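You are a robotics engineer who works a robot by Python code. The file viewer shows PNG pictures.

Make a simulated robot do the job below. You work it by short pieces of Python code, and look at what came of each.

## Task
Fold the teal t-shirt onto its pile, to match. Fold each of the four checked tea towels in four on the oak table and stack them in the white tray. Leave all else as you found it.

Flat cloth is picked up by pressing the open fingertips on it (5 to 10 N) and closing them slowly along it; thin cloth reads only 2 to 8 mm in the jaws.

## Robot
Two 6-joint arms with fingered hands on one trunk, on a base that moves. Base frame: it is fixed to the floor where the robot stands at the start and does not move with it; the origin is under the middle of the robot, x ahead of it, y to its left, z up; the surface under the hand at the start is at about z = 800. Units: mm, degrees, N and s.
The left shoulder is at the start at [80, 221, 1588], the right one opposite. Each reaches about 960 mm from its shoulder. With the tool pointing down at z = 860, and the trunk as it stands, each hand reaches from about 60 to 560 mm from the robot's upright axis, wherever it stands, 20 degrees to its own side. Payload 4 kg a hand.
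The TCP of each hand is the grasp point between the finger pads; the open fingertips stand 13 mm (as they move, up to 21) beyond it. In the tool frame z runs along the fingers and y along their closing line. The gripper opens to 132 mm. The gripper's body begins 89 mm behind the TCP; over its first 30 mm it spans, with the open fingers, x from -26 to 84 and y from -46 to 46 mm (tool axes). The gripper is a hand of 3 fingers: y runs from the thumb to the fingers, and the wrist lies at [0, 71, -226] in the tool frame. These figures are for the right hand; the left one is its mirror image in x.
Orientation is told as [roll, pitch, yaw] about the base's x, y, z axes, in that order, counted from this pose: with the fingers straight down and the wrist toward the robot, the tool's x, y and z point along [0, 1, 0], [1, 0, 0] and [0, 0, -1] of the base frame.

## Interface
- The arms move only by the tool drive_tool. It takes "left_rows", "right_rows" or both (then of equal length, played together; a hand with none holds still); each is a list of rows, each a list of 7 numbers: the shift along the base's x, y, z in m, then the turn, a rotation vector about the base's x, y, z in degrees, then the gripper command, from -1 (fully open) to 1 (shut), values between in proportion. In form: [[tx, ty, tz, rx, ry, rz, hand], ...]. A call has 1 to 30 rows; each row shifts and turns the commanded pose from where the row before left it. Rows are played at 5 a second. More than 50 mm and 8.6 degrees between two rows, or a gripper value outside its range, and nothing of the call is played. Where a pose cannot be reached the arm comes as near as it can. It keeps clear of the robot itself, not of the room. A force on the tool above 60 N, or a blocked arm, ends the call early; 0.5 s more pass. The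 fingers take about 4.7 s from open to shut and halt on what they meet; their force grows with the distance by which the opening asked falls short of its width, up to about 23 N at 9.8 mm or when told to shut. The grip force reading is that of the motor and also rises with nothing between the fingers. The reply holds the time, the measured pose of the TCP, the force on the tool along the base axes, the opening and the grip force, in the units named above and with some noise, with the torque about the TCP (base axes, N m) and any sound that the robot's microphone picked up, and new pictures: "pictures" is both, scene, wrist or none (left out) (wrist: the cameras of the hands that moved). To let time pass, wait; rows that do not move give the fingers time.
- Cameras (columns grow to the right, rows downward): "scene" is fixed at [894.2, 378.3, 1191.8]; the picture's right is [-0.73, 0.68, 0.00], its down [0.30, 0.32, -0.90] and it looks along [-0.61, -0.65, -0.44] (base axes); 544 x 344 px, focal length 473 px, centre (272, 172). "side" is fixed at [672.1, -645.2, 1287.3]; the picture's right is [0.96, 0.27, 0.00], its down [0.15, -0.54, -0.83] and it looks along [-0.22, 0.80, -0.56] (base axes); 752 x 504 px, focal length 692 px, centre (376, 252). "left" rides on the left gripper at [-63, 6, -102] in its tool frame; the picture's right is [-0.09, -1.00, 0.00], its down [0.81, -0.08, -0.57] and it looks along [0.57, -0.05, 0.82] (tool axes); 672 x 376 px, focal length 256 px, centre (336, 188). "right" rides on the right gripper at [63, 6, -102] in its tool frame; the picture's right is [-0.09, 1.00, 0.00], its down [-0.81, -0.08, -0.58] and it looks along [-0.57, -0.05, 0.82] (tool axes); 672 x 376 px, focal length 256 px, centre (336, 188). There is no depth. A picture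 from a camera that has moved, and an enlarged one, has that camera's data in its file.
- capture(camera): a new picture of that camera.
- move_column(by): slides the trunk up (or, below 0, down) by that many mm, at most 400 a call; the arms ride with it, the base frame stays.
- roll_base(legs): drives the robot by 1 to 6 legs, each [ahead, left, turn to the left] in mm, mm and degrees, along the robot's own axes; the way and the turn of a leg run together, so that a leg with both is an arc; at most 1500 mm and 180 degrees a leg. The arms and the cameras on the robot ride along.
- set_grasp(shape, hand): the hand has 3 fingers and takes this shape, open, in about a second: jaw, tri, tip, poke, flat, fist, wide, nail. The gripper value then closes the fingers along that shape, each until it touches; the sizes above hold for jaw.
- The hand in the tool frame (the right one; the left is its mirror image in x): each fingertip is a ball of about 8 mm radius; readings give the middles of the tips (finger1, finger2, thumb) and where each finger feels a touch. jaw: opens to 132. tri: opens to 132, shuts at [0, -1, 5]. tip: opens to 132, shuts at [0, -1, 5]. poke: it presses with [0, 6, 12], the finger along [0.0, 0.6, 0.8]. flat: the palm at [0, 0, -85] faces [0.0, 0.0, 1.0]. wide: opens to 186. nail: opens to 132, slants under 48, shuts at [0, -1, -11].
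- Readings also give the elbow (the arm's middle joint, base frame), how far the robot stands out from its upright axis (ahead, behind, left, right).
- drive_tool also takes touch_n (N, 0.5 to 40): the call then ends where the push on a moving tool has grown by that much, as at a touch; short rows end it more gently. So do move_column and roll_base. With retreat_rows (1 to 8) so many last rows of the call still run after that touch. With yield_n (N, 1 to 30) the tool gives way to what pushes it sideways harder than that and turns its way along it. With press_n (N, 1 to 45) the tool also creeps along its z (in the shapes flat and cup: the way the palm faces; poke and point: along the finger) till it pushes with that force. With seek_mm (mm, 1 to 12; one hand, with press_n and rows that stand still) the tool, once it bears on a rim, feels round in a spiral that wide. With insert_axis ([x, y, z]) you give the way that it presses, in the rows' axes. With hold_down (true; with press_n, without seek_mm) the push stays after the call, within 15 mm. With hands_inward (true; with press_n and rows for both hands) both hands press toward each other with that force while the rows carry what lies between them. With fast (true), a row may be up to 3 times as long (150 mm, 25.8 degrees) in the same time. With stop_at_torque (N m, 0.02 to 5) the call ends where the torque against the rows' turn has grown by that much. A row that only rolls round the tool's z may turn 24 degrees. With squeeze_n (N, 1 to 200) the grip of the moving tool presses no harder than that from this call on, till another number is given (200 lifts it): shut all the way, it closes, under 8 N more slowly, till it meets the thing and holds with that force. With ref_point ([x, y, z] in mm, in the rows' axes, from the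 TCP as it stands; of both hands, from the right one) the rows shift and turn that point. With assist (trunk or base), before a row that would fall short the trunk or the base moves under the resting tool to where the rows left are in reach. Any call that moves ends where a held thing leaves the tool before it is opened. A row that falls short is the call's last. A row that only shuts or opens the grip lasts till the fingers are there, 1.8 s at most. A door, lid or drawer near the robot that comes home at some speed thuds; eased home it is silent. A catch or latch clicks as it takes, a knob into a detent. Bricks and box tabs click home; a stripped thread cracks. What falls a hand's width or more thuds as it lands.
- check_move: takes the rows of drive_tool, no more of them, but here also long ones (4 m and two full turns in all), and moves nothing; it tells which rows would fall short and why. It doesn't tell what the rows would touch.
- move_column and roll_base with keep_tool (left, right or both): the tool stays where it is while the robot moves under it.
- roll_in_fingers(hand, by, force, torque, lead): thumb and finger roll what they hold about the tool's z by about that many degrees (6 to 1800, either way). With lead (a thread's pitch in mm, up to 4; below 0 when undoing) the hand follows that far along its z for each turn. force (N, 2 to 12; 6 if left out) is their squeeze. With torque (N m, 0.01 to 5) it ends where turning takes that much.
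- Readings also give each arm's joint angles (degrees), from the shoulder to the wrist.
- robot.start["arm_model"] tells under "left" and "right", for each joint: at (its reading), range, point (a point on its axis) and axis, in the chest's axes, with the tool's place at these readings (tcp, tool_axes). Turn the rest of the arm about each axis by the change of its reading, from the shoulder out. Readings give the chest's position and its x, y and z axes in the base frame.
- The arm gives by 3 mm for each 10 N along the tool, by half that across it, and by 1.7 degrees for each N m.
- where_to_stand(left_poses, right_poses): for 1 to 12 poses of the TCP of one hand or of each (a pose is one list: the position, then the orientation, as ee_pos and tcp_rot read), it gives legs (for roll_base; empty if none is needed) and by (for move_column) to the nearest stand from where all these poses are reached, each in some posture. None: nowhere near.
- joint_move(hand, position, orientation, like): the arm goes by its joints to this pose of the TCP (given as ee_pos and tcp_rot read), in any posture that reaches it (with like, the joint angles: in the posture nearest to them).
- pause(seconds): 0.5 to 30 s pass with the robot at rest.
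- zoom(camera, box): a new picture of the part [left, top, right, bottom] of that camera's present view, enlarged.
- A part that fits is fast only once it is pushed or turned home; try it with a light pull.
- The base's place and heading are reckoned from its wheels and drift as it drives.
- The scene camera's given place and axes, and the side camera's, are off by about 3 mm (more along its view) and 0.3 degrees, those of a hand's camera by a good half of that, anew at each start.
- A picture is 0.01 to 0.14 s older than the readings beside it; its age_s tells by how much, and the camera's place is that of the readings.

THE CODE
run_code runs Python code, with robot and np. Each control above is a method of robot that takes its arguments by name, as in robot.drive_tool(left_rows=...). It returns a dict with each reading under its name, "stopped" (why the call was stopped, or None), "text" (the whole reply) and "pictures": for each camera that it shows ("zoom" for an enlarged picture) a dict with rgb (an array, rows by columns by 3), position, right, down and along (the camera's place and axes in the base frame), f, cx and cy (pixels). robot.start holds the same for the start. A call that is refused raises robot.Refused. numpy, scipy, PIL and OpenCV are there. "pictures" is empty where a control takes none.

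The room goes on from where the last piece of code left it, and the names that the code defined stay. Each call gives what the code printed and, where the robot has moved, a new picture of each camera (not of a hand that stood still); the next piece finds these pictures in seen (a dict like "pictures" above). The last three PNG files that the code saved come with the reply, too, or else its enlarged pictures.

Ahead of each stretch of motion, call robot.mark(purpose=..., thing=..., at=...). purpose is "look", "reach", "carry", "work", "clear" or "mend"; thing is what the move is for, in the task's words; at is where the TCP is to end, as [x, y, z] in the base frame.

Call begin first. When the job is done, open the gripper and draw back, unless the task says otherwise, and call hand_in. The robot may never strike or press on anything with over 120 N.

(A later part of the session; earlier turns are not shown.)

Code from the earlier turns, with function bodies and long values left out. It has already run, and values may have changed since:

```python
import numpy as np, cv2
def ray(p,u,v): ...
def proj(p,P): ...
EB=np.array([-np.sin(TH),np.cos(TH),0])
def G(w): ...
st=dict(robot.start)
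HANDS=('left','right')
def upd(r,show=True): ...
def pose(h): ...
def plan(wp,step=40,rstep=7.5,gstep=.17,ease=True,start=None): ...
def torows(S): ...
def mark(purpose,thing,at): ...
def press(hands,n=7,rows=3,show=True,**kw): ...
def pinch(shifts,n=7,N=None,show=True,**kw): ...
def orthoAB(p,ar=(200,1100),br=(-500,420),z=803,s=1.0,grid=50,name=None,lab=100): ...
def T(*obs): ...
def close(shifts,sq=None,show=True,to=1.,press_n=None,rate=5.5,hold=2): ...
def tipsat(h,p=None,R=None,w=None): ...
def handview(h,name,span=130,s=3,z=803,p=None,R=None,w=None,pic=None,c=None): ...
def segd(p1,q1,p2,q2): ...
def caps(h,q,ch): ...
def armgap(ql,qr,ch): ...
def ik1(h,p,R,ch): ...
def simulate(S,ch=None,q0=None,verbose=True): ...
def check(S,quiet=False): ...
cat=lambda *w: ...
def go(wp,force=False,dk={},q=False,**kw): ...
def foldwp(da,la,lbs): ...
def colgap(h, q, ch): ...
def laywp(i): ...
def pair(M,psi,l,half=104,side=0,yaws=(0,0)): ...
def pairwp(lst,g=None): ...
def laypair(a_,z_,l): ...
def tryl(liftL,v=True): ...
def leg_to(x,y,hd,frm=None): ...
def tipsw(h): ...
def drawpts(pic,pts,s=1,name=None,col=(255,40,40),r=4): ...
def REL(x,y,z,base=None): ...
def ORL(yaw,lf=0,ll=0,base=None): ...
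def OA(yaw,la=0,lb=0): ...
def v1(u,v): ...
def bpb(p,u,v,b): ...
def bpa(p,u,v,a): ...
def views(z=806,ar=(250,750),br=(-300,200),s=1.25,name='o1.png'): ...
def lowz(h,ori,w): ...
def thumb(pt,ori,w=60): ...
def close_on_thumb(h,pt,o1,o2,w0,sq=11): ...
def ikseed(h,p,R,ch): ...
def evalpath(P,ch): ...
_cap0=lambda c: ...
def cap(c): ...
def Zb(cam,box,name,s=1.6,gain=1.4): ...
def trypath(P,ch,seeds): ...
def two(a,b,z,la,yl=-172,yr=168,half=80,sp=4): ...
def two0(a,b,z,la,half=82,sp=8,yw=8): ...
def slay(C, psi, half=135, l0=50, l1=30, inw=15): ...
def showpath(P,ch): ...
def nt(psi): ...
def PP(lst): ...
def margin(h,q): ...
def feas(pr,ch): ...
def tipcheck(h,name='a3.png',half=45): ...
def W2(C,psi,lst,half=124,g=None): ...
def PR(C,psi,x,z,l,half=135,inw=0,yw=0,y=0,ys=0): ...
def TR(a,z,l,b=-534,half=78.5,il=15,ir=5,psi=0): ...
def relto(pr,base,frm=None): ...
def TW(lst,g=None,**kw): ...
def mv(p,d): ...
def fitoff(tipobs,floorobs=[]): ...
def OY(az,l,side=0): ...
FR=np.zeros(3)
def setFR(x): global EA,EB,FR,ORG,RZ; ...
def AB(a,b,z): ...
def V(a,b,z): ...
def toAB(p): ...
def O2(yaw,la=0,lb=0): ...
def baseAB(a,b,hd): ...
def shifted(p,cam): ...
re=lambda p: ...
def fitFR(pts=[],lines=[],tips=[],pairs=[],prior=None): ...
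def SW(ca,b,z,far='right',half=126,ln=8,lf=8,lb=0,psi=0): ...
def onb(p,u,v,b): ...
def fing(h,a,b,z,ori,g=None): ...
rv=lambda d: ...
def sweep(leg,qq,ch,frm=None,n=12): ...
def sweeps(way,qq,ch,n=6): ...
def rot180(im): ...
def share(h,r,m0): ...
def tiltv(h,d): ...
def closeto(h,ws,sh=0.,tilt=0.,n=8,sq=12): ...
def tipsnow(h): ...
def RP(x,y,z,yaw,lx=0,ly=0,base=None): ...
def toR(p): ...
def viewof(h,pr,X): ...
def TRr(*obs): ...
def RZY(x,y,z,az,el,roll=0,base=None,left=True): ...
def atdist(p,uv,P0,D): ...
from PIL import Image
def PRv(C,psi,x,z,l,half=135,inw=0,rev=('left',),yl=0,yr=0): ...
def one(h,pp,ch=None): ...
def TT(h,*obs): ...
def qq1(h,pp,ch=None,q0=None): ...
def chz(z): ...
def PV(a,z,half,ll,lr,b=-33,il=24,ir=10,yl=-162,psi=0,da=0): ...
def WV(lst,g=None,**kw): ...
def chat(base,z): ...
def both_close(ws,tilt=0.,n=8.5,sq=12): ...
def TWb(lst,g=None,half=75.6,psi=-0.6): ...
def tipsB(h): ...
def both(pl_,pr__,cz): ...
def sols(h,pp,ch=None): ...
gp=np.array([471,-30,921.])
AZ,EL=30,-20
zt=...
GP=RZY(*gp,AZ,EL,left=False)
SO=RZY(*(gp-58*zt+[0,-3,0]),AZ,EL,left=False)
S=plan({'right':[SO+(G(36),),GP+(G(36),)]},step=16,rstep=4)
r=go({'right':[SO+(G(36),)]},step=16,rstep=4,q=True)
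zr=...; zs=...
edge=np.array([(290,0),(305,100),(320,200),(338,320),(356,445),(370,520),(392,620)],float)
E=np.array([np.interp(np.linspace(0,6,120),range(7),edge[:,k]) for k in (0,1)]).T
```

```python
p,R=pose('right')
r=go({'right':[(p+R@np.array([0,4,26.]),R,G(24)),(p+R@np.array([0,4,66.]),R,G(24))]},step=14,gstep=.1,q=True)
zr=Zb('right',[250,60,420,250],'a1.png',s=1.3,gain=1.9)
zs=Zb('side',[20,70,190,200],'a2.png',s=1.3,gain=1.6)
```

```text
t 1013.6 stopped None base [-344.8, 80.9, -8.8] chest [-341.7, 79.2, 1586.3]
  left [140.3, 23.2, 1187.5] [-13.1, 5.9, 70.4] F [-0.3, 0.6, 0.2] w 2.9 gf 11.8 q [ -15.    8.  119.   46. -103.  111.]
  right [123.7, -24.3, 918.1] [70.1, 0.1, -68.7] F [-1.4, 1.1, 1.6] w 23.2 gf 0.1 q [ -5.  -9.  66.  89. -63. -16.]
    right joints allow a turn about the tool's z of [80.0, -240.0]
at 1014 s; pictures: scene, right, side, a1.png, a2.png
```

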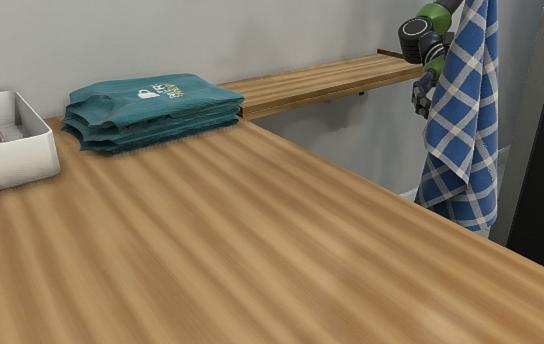

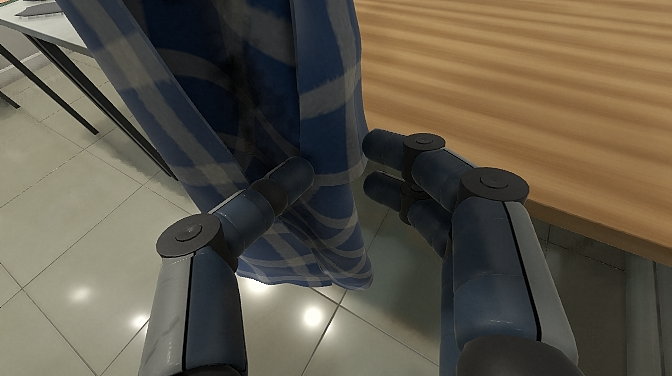

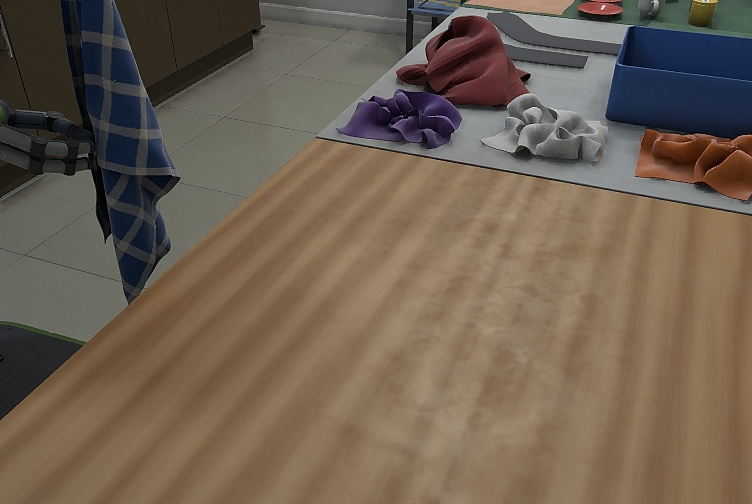

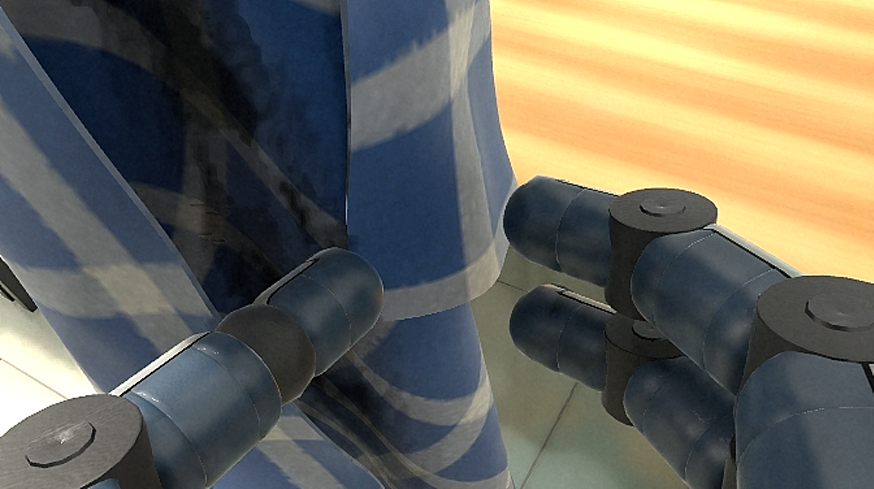

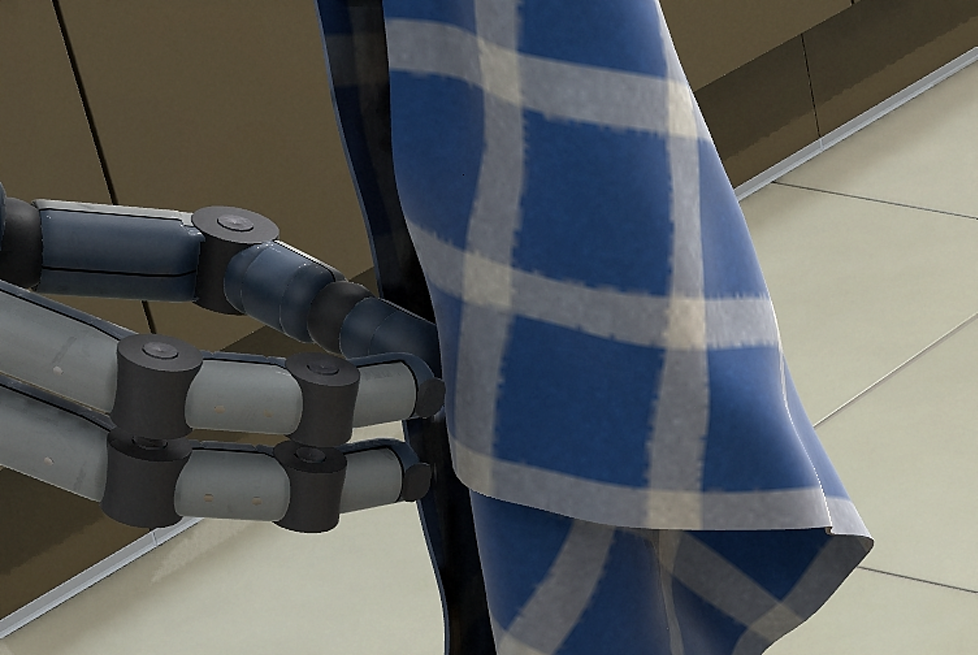

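```python
mark('mend','blue tea towel, second corner',p+R@np.array([0,-2,66.]))
r=go({'right':[(p+R@np.array([0,3,42.]),R,G(24)),(p+R@np.array([0,-2,26.]),R,G(27))]},step=14,gstep=.1,q=True)
zr=Zb('right',[250,60,420,250],'a1.png',s=1.3,gain=1.9)
zs=Zb('side',[20,70,190,200],'a2.png',s=1.3,gain=1.6)
im=np.array(Image.open('a1.png')).copy()
pp,RR=pose('right')
for dz in (10,20,30,40):
    X=pp+RR@np.array([0,-22.5,4+dz]); uv,d=proj(zr,X[None]); cv2.circle(im,(int(uv[0][0]),int(uv[0][1])),int(8*zr['f']/d[0]),(255,255,0),1)
Image.fromarray(im).save('a1.png')
```

```text
t 1015.6 stopped None base [-344.8, 80.9, -8.8] chest [-342.0, 79.2, 1586.3]
  left [140.4, 23.1, 1187.5] [-13.1, 5.9, 70.4] F [-0.4, 0.4, 0.5] w 2.9 gf 12.3 q [ -15.    8.  119.   46. -103.  111.]
  right [87.1, -32.1, 931.6] [70.0, 0.1, -68.6] F [-0.4, 1.3, 1.1] w 26.3 gf 0.0 q [ -2. -15.  75.  86. -65. -14.]
    right joints allow a turn about the tool's z of [80.0, -240.0]
at 1016 s; pictures: scene, right, side, a2.png, a1.png
```

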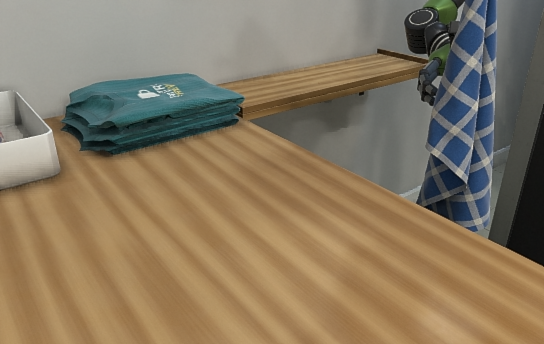

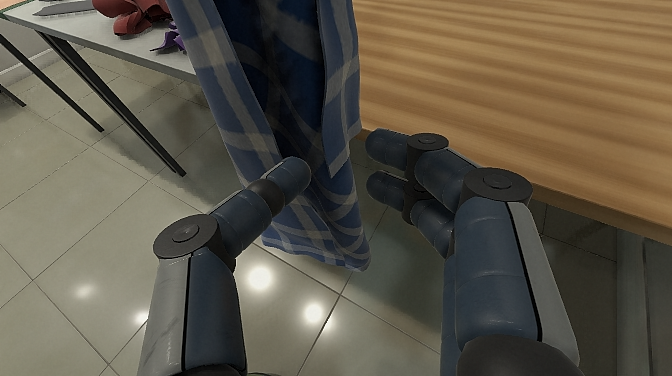

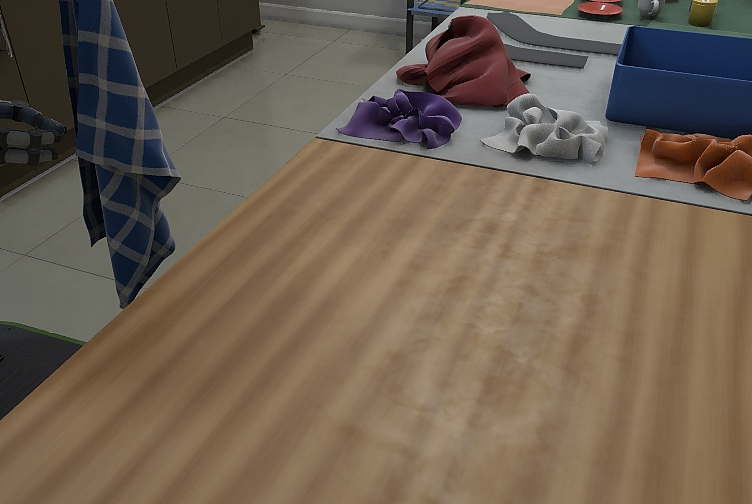

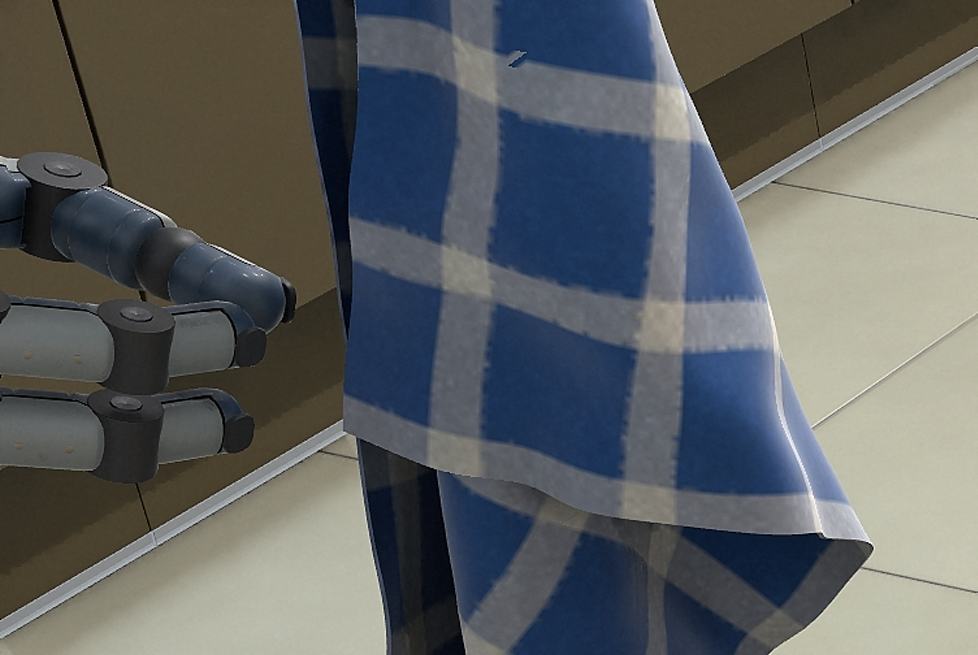

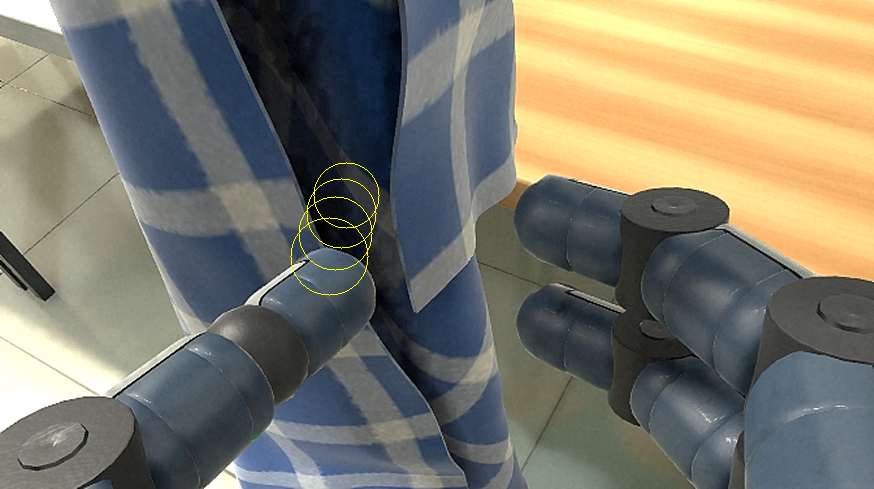

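```python
mark('reach','blue tea towel, second corner',p+R@np.array([0,0,69.]))
r=go({'right':[(p+R@np.array([0,-1.5,52.]),R,G(27)),(p+R@np.array([0,1,69.]),R,G(27))]},step=12,q=True)
zr=Zb('right',[250,60,420,250],'a1.png',s=1.3,gain=1.9)
zs=Zb('side',[20,70,190,200],'a2.png',s=1.3,gain=1.6)
```

```text
t 1017.7 stopped None base [-344.8, 80.9, -8.8] chest [-341.6, 79.2, 1586.3]
  left [140.4, 23.1, 1187.5] [-13.1, 5.9, 70.4] F [-0.3, 0.6, 0.2] w 2.9 gf 11.8 q [ -15.    8.  119.   46. -103.  111.]
  right [124.3, -20.2, 917.6] [70.1, 0.1, -68.6] F [-1.3, 1.3, 1.0] w 26.3 gf 0.0 q [ -6.  -9.  66.  89. -62. -16.]
    right joints allow a turn about the tool's z of [80.0, -240.0]
at 1018 s; pictures: scene, right, side, a1.png, a2.png
```

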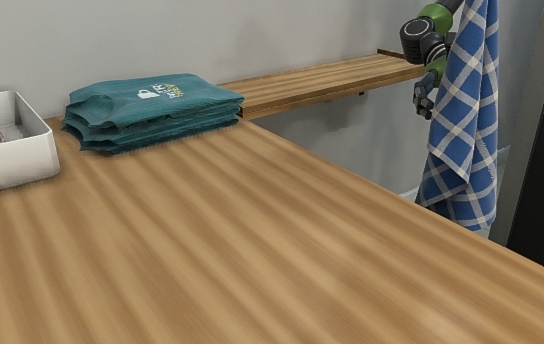

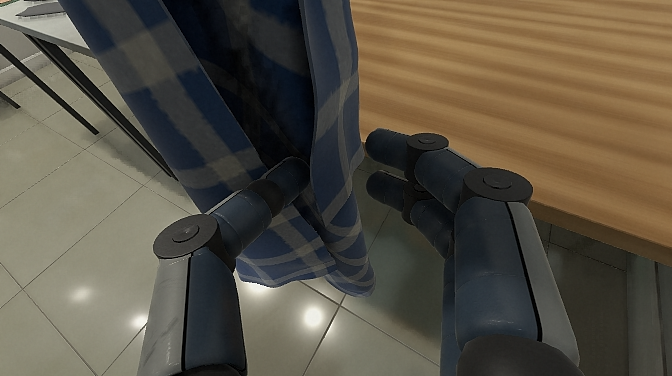

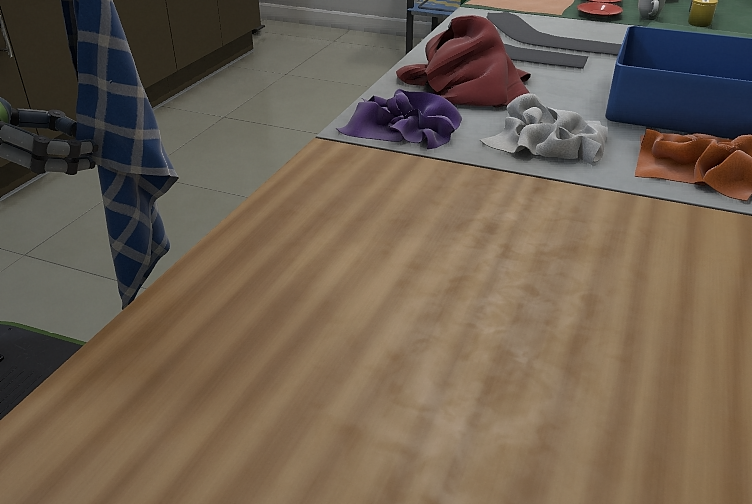

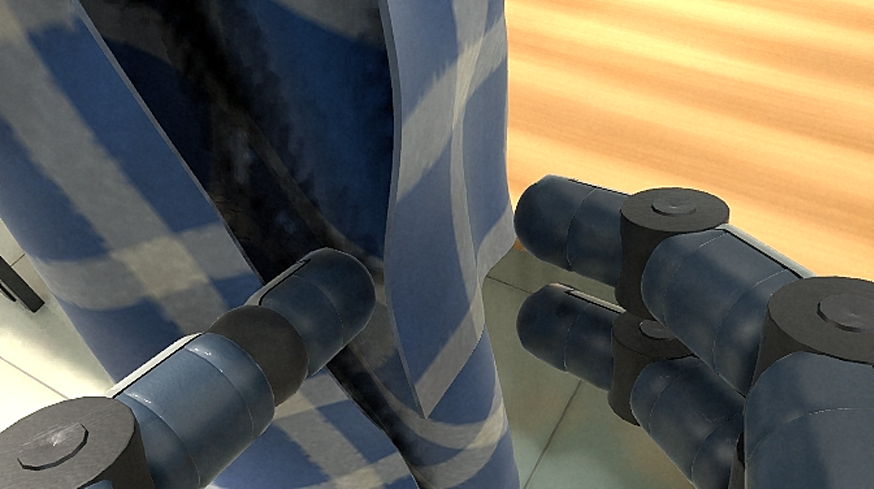

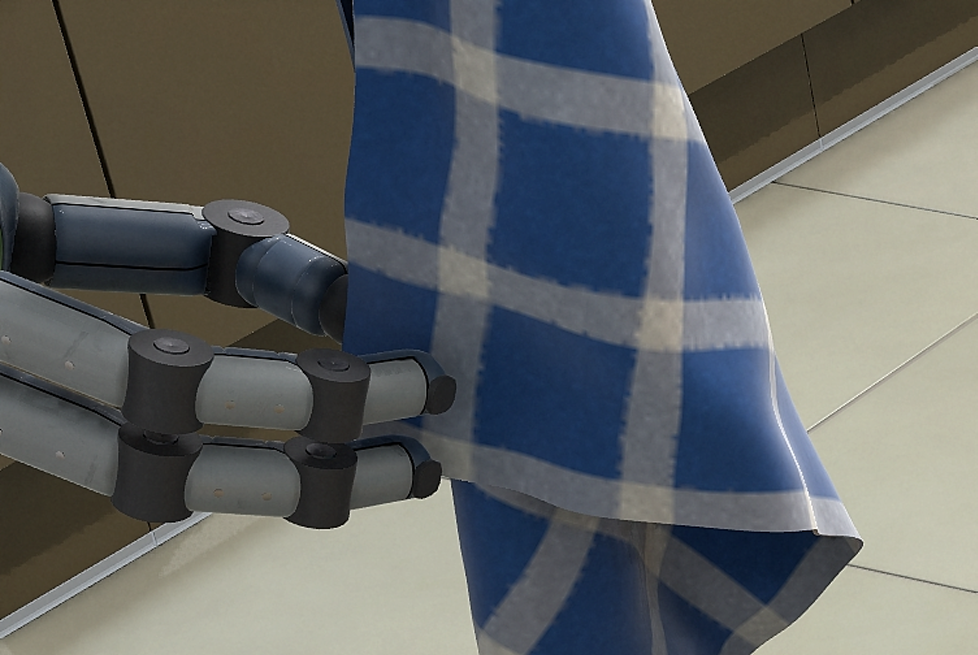

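```python
r=close({'right':R@np.array([0,-1,0.])},sq=12)
zr=Zb('right',[250,60,420,250],'a1.png',s=1.3,gain=1.9)
zl=Zb('left',[250,80,430,240],'a2.png',s=1.3,gain=1.3)
print(toR(pose('left')[0]),toR(pose('right')[0]),np.linalg.norm(pose('left')[0]-pose('right')[0]))
```

```text
t 1022.1 stopped None base [-344.8, 80.9, -8.8] chest [-341.8, 79.2, 1586.3]
  left [140.2, 23.1, 1187.6] [-13.1, 5.9, 70.4] F [-0.3, 0.5, 0.4] w 2.9 gf 12.2 q [ -15.    8.  119.   46. -103.  111.]
  right [124.7, -19.8, 917.0] [70.0, 0.1, -68.6] F [-1.0, 1.0, 1.5] w 5.8 gf 11.4 q [ -6.  -8.  66.  90. -62. -16.]
    left_mean force [-0.36, 0.34, 0.31]
    right_mean force [-1.18, 1.23, 1.43]
    right joints allow a turn about the tool's z of [80.0, -240.0]
  tips right [[11.9, 7.1, 3.8], [-11.9, 7.6, 3.3], [0.3, -5.4, 0.7]]
[ 488.1   17.1 1187.6] [479.4 -27.7 917. ] 274.41760147629003
at 1023 s; pictures: scene, right, side, a1.png, a2.png
```

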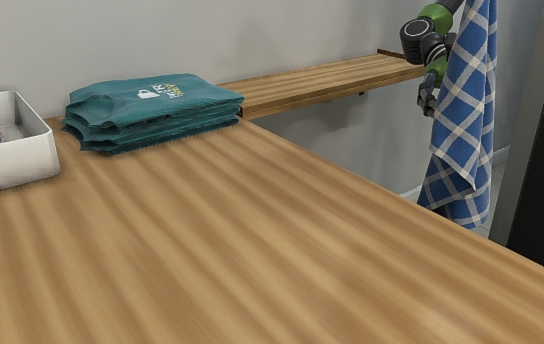

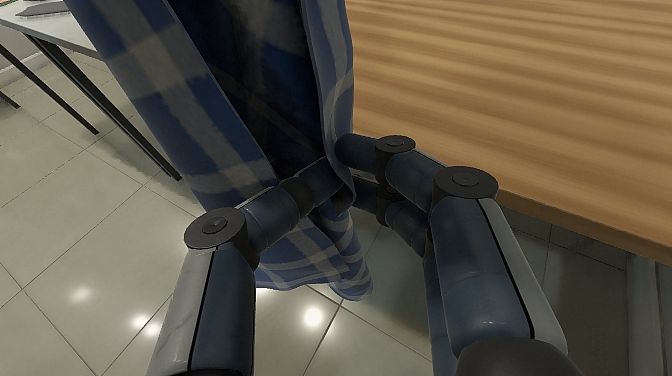

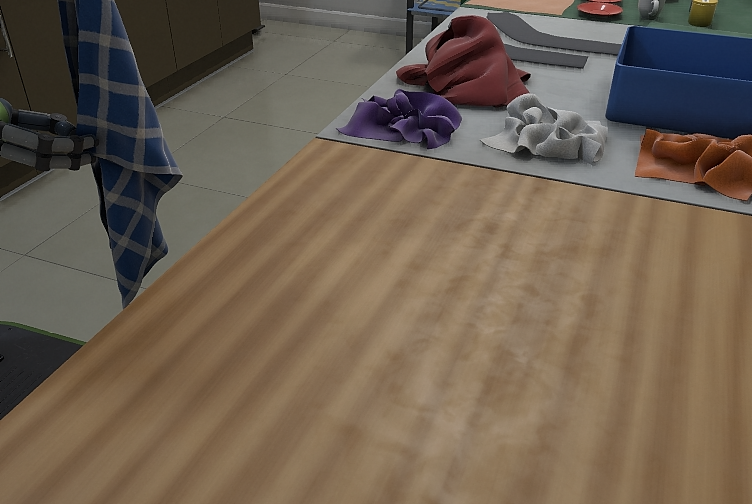

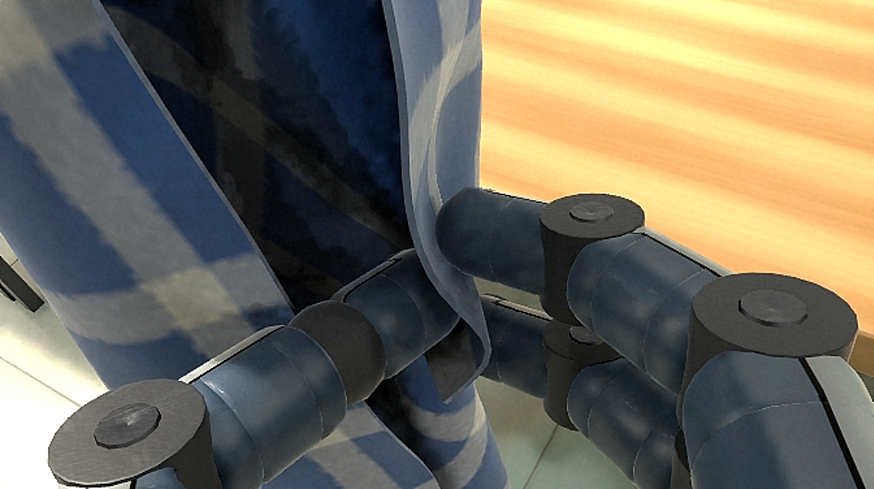

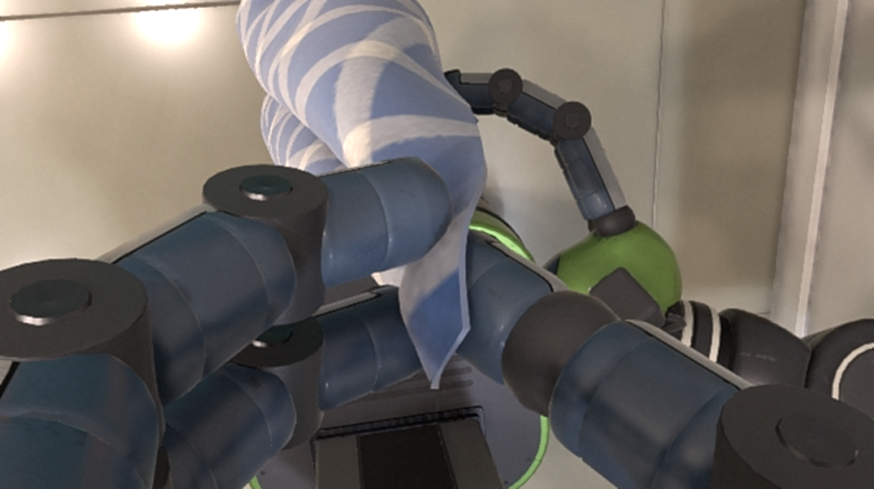

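```python
b0=st['robot x, y, heading']; bb=toAB([b0[0],b0[1],0]); print('base',bb,b0[2]-FR[2])
def PN(a,z,half,l,b=20,il=26,ir=10,psi=0):
    n,t=nt(psi); pl=np.array([a,b])+half*t; pr=np.array([a,b])-half*t
    vl=l*n-il*t; vr=l*n+ir*t
    return {'left':(AB(pl[0],pl[1],z),OA(psi,vl[0],vl[1])),'right':(AB(pr[0],pr[1],z),OA(psi,vr[0],vr[1]))}
def WN(lst,g=None,**kw):
    prs=[PN(*x,**kw) for x in lst]
    return {h:[(x[h][0],x[h][1],g) for x in prs] for h in HANDS}
HD=b0[2]-FR[2]+6.4; print('heading in table frame',HD)
BC=bb[1]+540*np.sin(np.radians(HD))-15
E=PN(185,900,130,32,b=BC,psi=0)
mark('work','blue tea towel, spread it',E['right'][0])
wp={'left':[RP(495,70,1090,40,38,-15)+(None,),E['left']+(None,)],
    'right':[RP(495,-105,925,-30,50,25)+(None,),E['right']+(None,)]}
S=plan(wp,step=26,rstep=6); print([round(np.linalg.norm(a[0]-b[0])) for a,b in zip(S['left'],S['right'])])
r=go(wp,step=26,rstep=6)
zc=Zb('scene',[330,40,544,260],'a1.png',s=1.6,gain=1.3)
```

```text
base [-351.6   29.7    0. ] -4.5524544455064175
heading in table frame 1.8475455544935828
[274, 272, 266, 261, 256, 252, 248, 245, 242, 240, 239, 238, 239, 241, 244, 249, 256, 260]
left n 17 maxerr 0.2@1 qmin [ -15.   -7.   70.   23. -104.  -14.] qmax [ -0.   9. 120.  46. -88. 111.] dq 9 elbow z 1210
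right n 17 maxerr 0.0@0 qmin [ -6. -10.  65.  10. -88. -16.] qmax [  2.   4.  86.  89. -62.   3.] dq 6 elbow z 1210
  arm gap 124@9
t 1026.8 stopped None base [-344.8, 80.9, -8.8] chest [-341.2, 79.6, 1586.3]
  left [206.6, 112.6, 900.4] [-29.3, -31.0, -2.4] F [-1.0, -0.7, 2.0] w 3.1 gf 12.6 q [  0.   6.  71.  23. -88. -14.]
  right [158.1, -143.0, 900.8] [11.2, -31.7, -14.1] F [-1.0, 0.6, 0.6] w 4.9 gf 12.1 q [ -6.   3.  79.  10. -89.   4.]
    left joints allow a turn about the tool's z of [150.0, -190.0]
    right joints allow a turn about the tool's z of [160.0, -170.0]
at 1027 s; pictures: scene, right, left, side, a1.png
```

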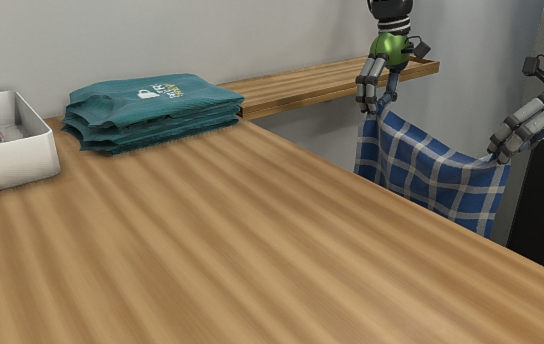

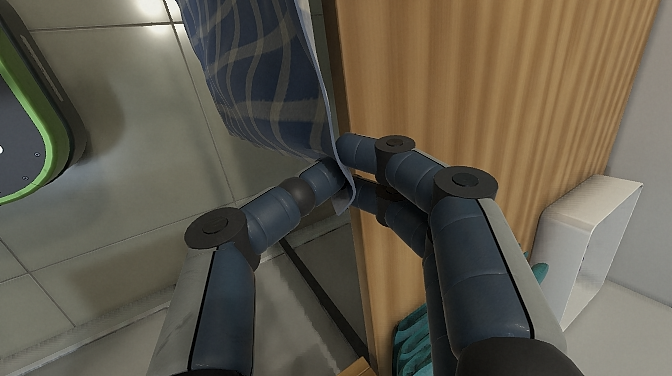

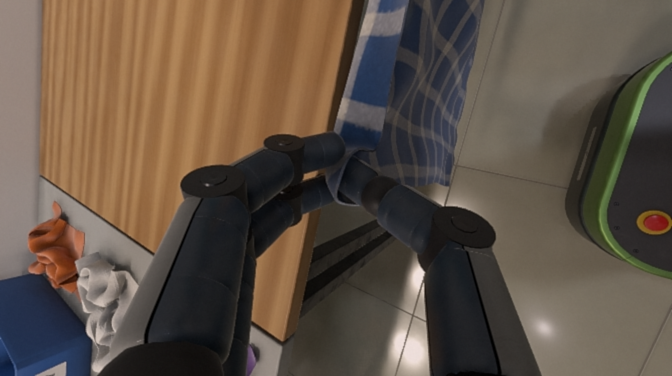

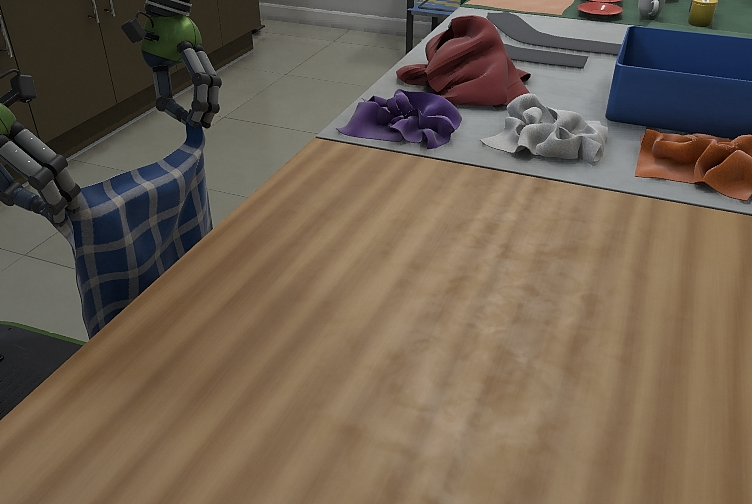

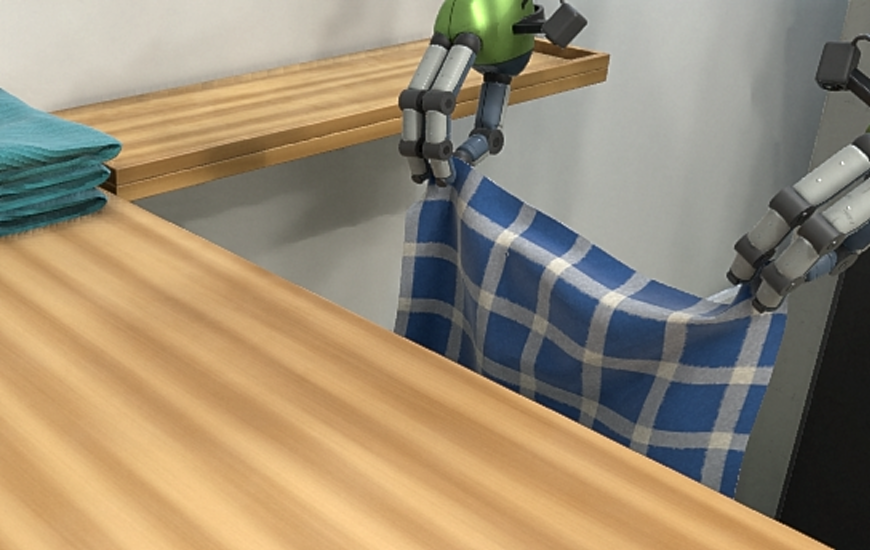

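```python
zl=Zb('left',[280,110,420,230],'a1.png',s=1.3,gain=1.6)
zs=Zb('side',[160,90,240,165],'a2.png',s=1.2,gain=1.7)
zc=Zb('scene',[470,130,530,185],'a3.png',s=1.5,gain=1.4)
print(st['left_fingertips'])
```

```text
[[-12.6, 4.9, 2.6], [11.8, 6.4, 3.8], [0.8, -5.1, 1.8]]
at 1029 s; pictures: a1.png, a2.png, a3.png
```

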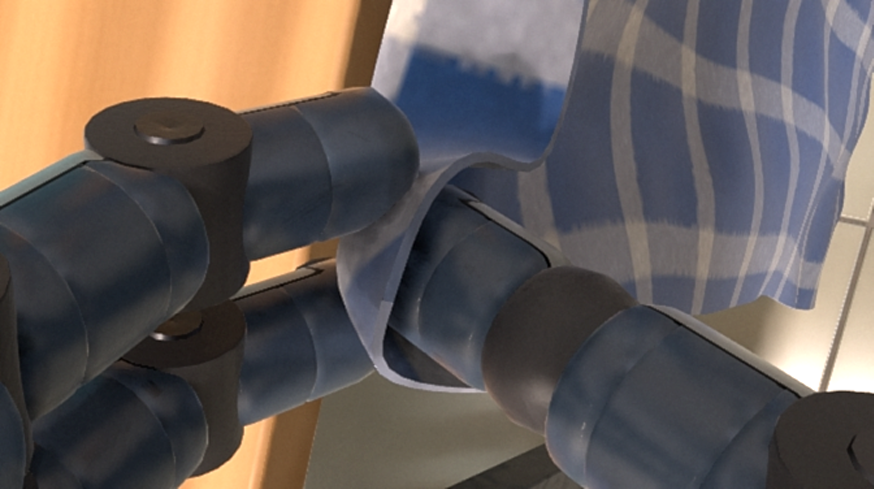

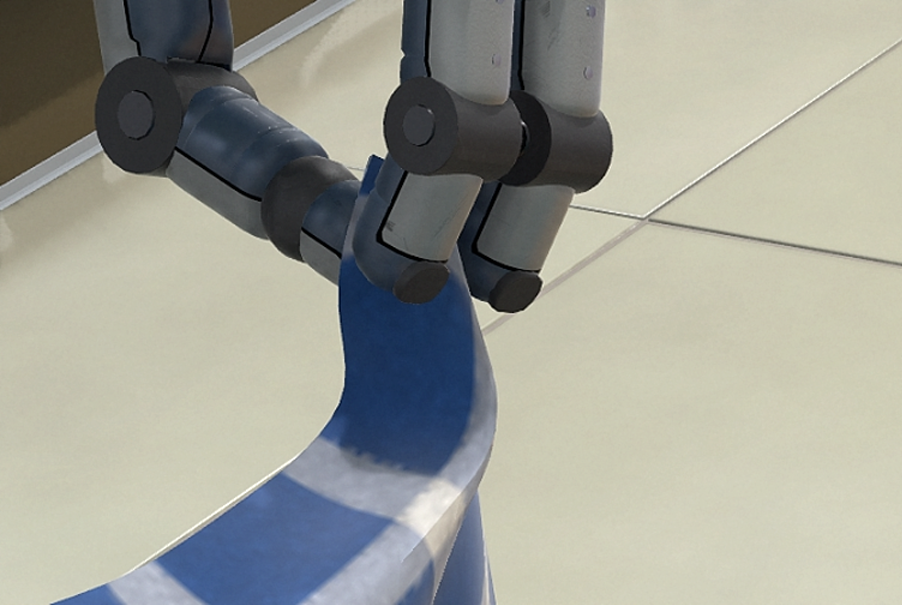

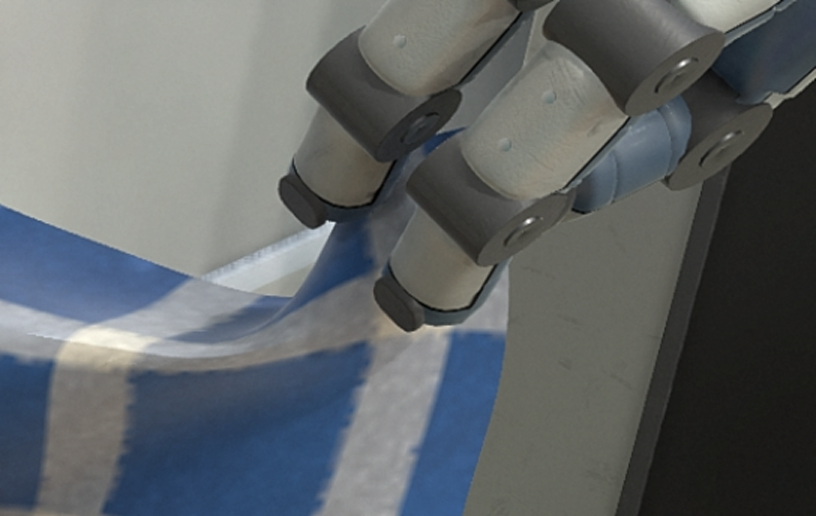

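```python
mark('work','blue tea towel, lay it on the table',PN(215,850,138,24,b=BC)['right'][0])
r=go(WN([(212,852,137.5,24)],b=BC,il=36),step=16,rstep=4,dk=dict(pictures='none'))
r=robot.pause(seconds=0.5); upd(r)
zs=Zb('side',[0,130,260,380],'a2.png',s=1.3,gain=1.5)
zc=Zb('scene',[340,100,544,250],'a3.png',s=1.6,gain=1.3)
```

```text
left n 5 maxerr 0.2@5 qmin [ -0.   7.  17.  23. -88. -33.] qmax [  5.  33.  70.  30. -76. -14.] dq 16 elbow z 1219
right n 5 maxerr 0.0@0 qmin [ -6.   3.  53.  10. -89.  -0.] qmax [ -3.  17.  78.  10. -85.   3.] dq 7 elbow z 1215
  arm gap 150@0
t 1031.2 stopped None base [-344.8, 80.9, -8.8] chest [-340.0, 79.4, 1586.3]
  left [236.1, 113.6, 851.4] [-37.8, -22.3, -3.0] F [-0.8, -1.6, 0.9] w 3.1 gf 11.9 q [  5.  30.  22.  29. -78. -32.]
  right [184.7, -156.4, 851.2] [10.6, -23.9, -12.8] F [-0.2, 0.3, 0.2] w 4.9 gf 12.2 q [ -4.  16.  54.  10. -85.  -0.]
    left joints allow a turn about the tool's z of [130.0, 0.0]
    right joints allow a turn about the tool's z of [170.0, -170.0]
t 1031.8 stopped None base [-344.8, 80.9, -8.8] chest [-339.9, 79.5, 1586.3]
  left [236.3, 114.2, 851.3] [-37.8, -22.2, -3.0] F [-1.0, -1.3, 1.1] w 3.1 gf 12.0 q [  5.  30.  22.  29. -78. -32.]
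  right [185.1, -156.6, 851.2] [10.6, -23.9, -12.8] F [-0.6, 0.2, 0.3] w 4.9 gf 11.6 q [ -4.  16.  54.  10. -85.  -0.]
    left_mean force [-0.92, -1.16, 0.9]
    right_mean force [-0.4, 0.49, 0.33]
at 1032 s; pictures: scene, right, left, side, a2.png, a3.png
```

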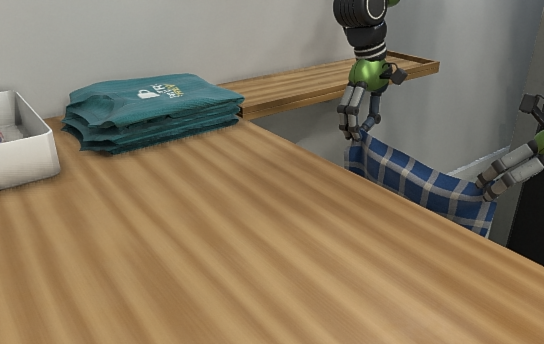

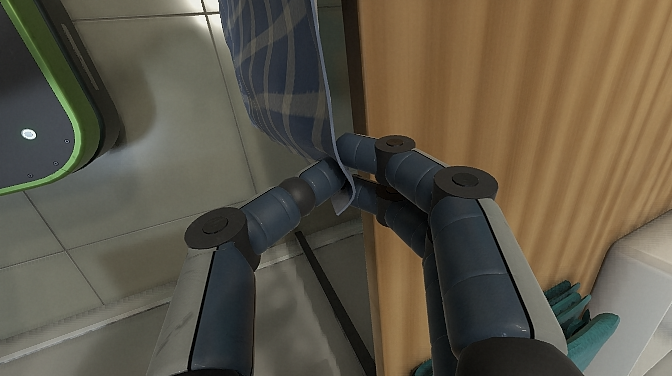

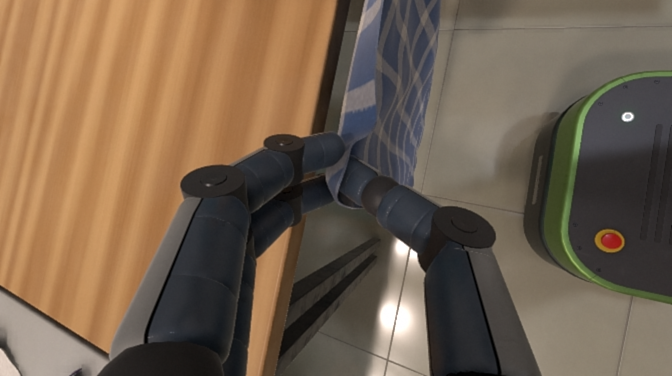

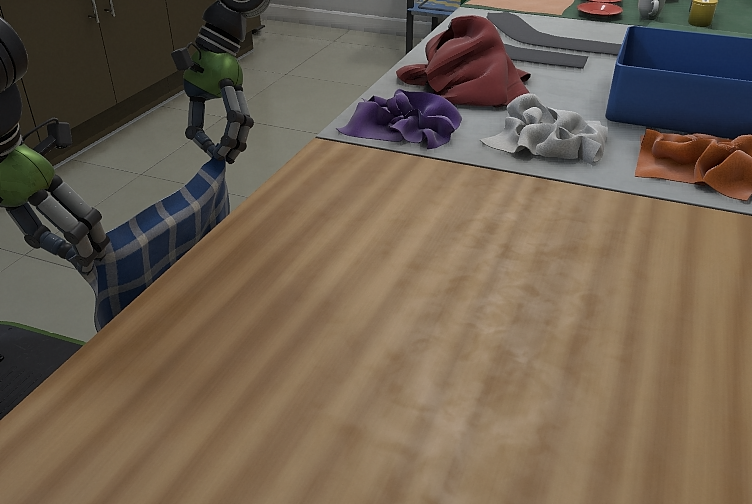

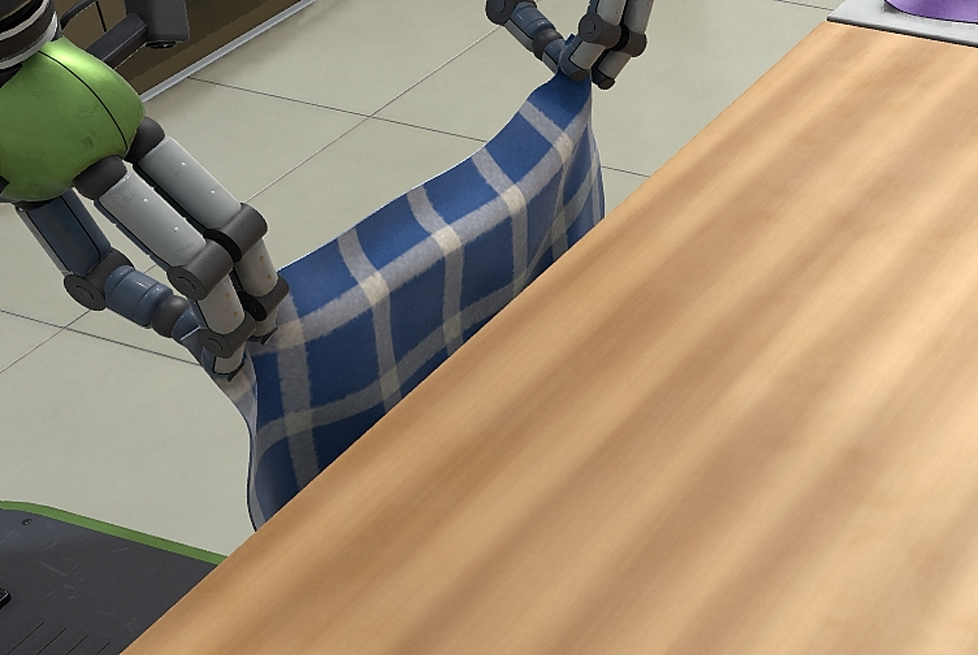

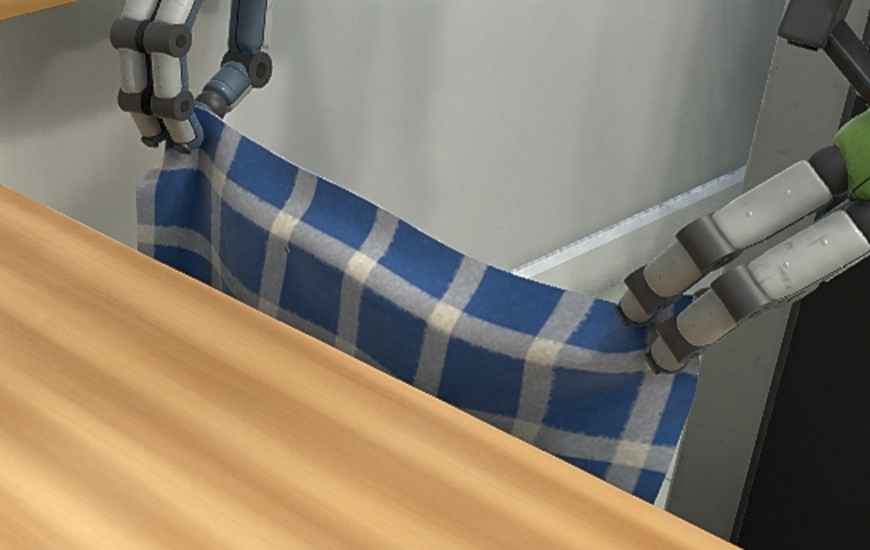

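```python
mark('work','blue tea towel, draw it flat onto the table',PN(755,850,140,24,b=BC)['right'][0])
p,R=pose('right')
r=go({'right':[(p-5*EB,R,None)]},q=True,dk=dict(pictures='none',show=False))
a=np.radians(-HD); leg=[540*np.cos(a),540*np.sin(a),0]
r=robot.roll_base(legs=[leg]); upd(r)
print(toAB(pose('left')[0]),toAB(pose('right')[0]))
views(z=804,ar=(250,850),br=(-250,300))
z1=Zb('side',[540,340,680,440],'a1.png',s=1.2,gain=1.7)
```

```text
t 1037.8 stopped None base [197.0, -11.6, -7.5] chest [199.7, -12.8, 1586.3]
  left [775.9, 31.9, 852.0] [-37.8, -22.3, -2.0] F [-1.0, -1.3, 1.1] w 3.1 gf 12.1 q [  5.  30.  22.  29. -78. -32.]
  right [727.7, -244.7, 852.6] [10.7, -24.0, -11.8] F [-0.3, 0.2, 0.0] w 4.9 gf 12.1 q [ -3.  16.  55.  10. -86.  -1.]
[758.9 188.7 852. ] [762.6 -92.1 852.6]
at 1038 s; pictures: scene, right, left, side, o1.png, a1.png
```

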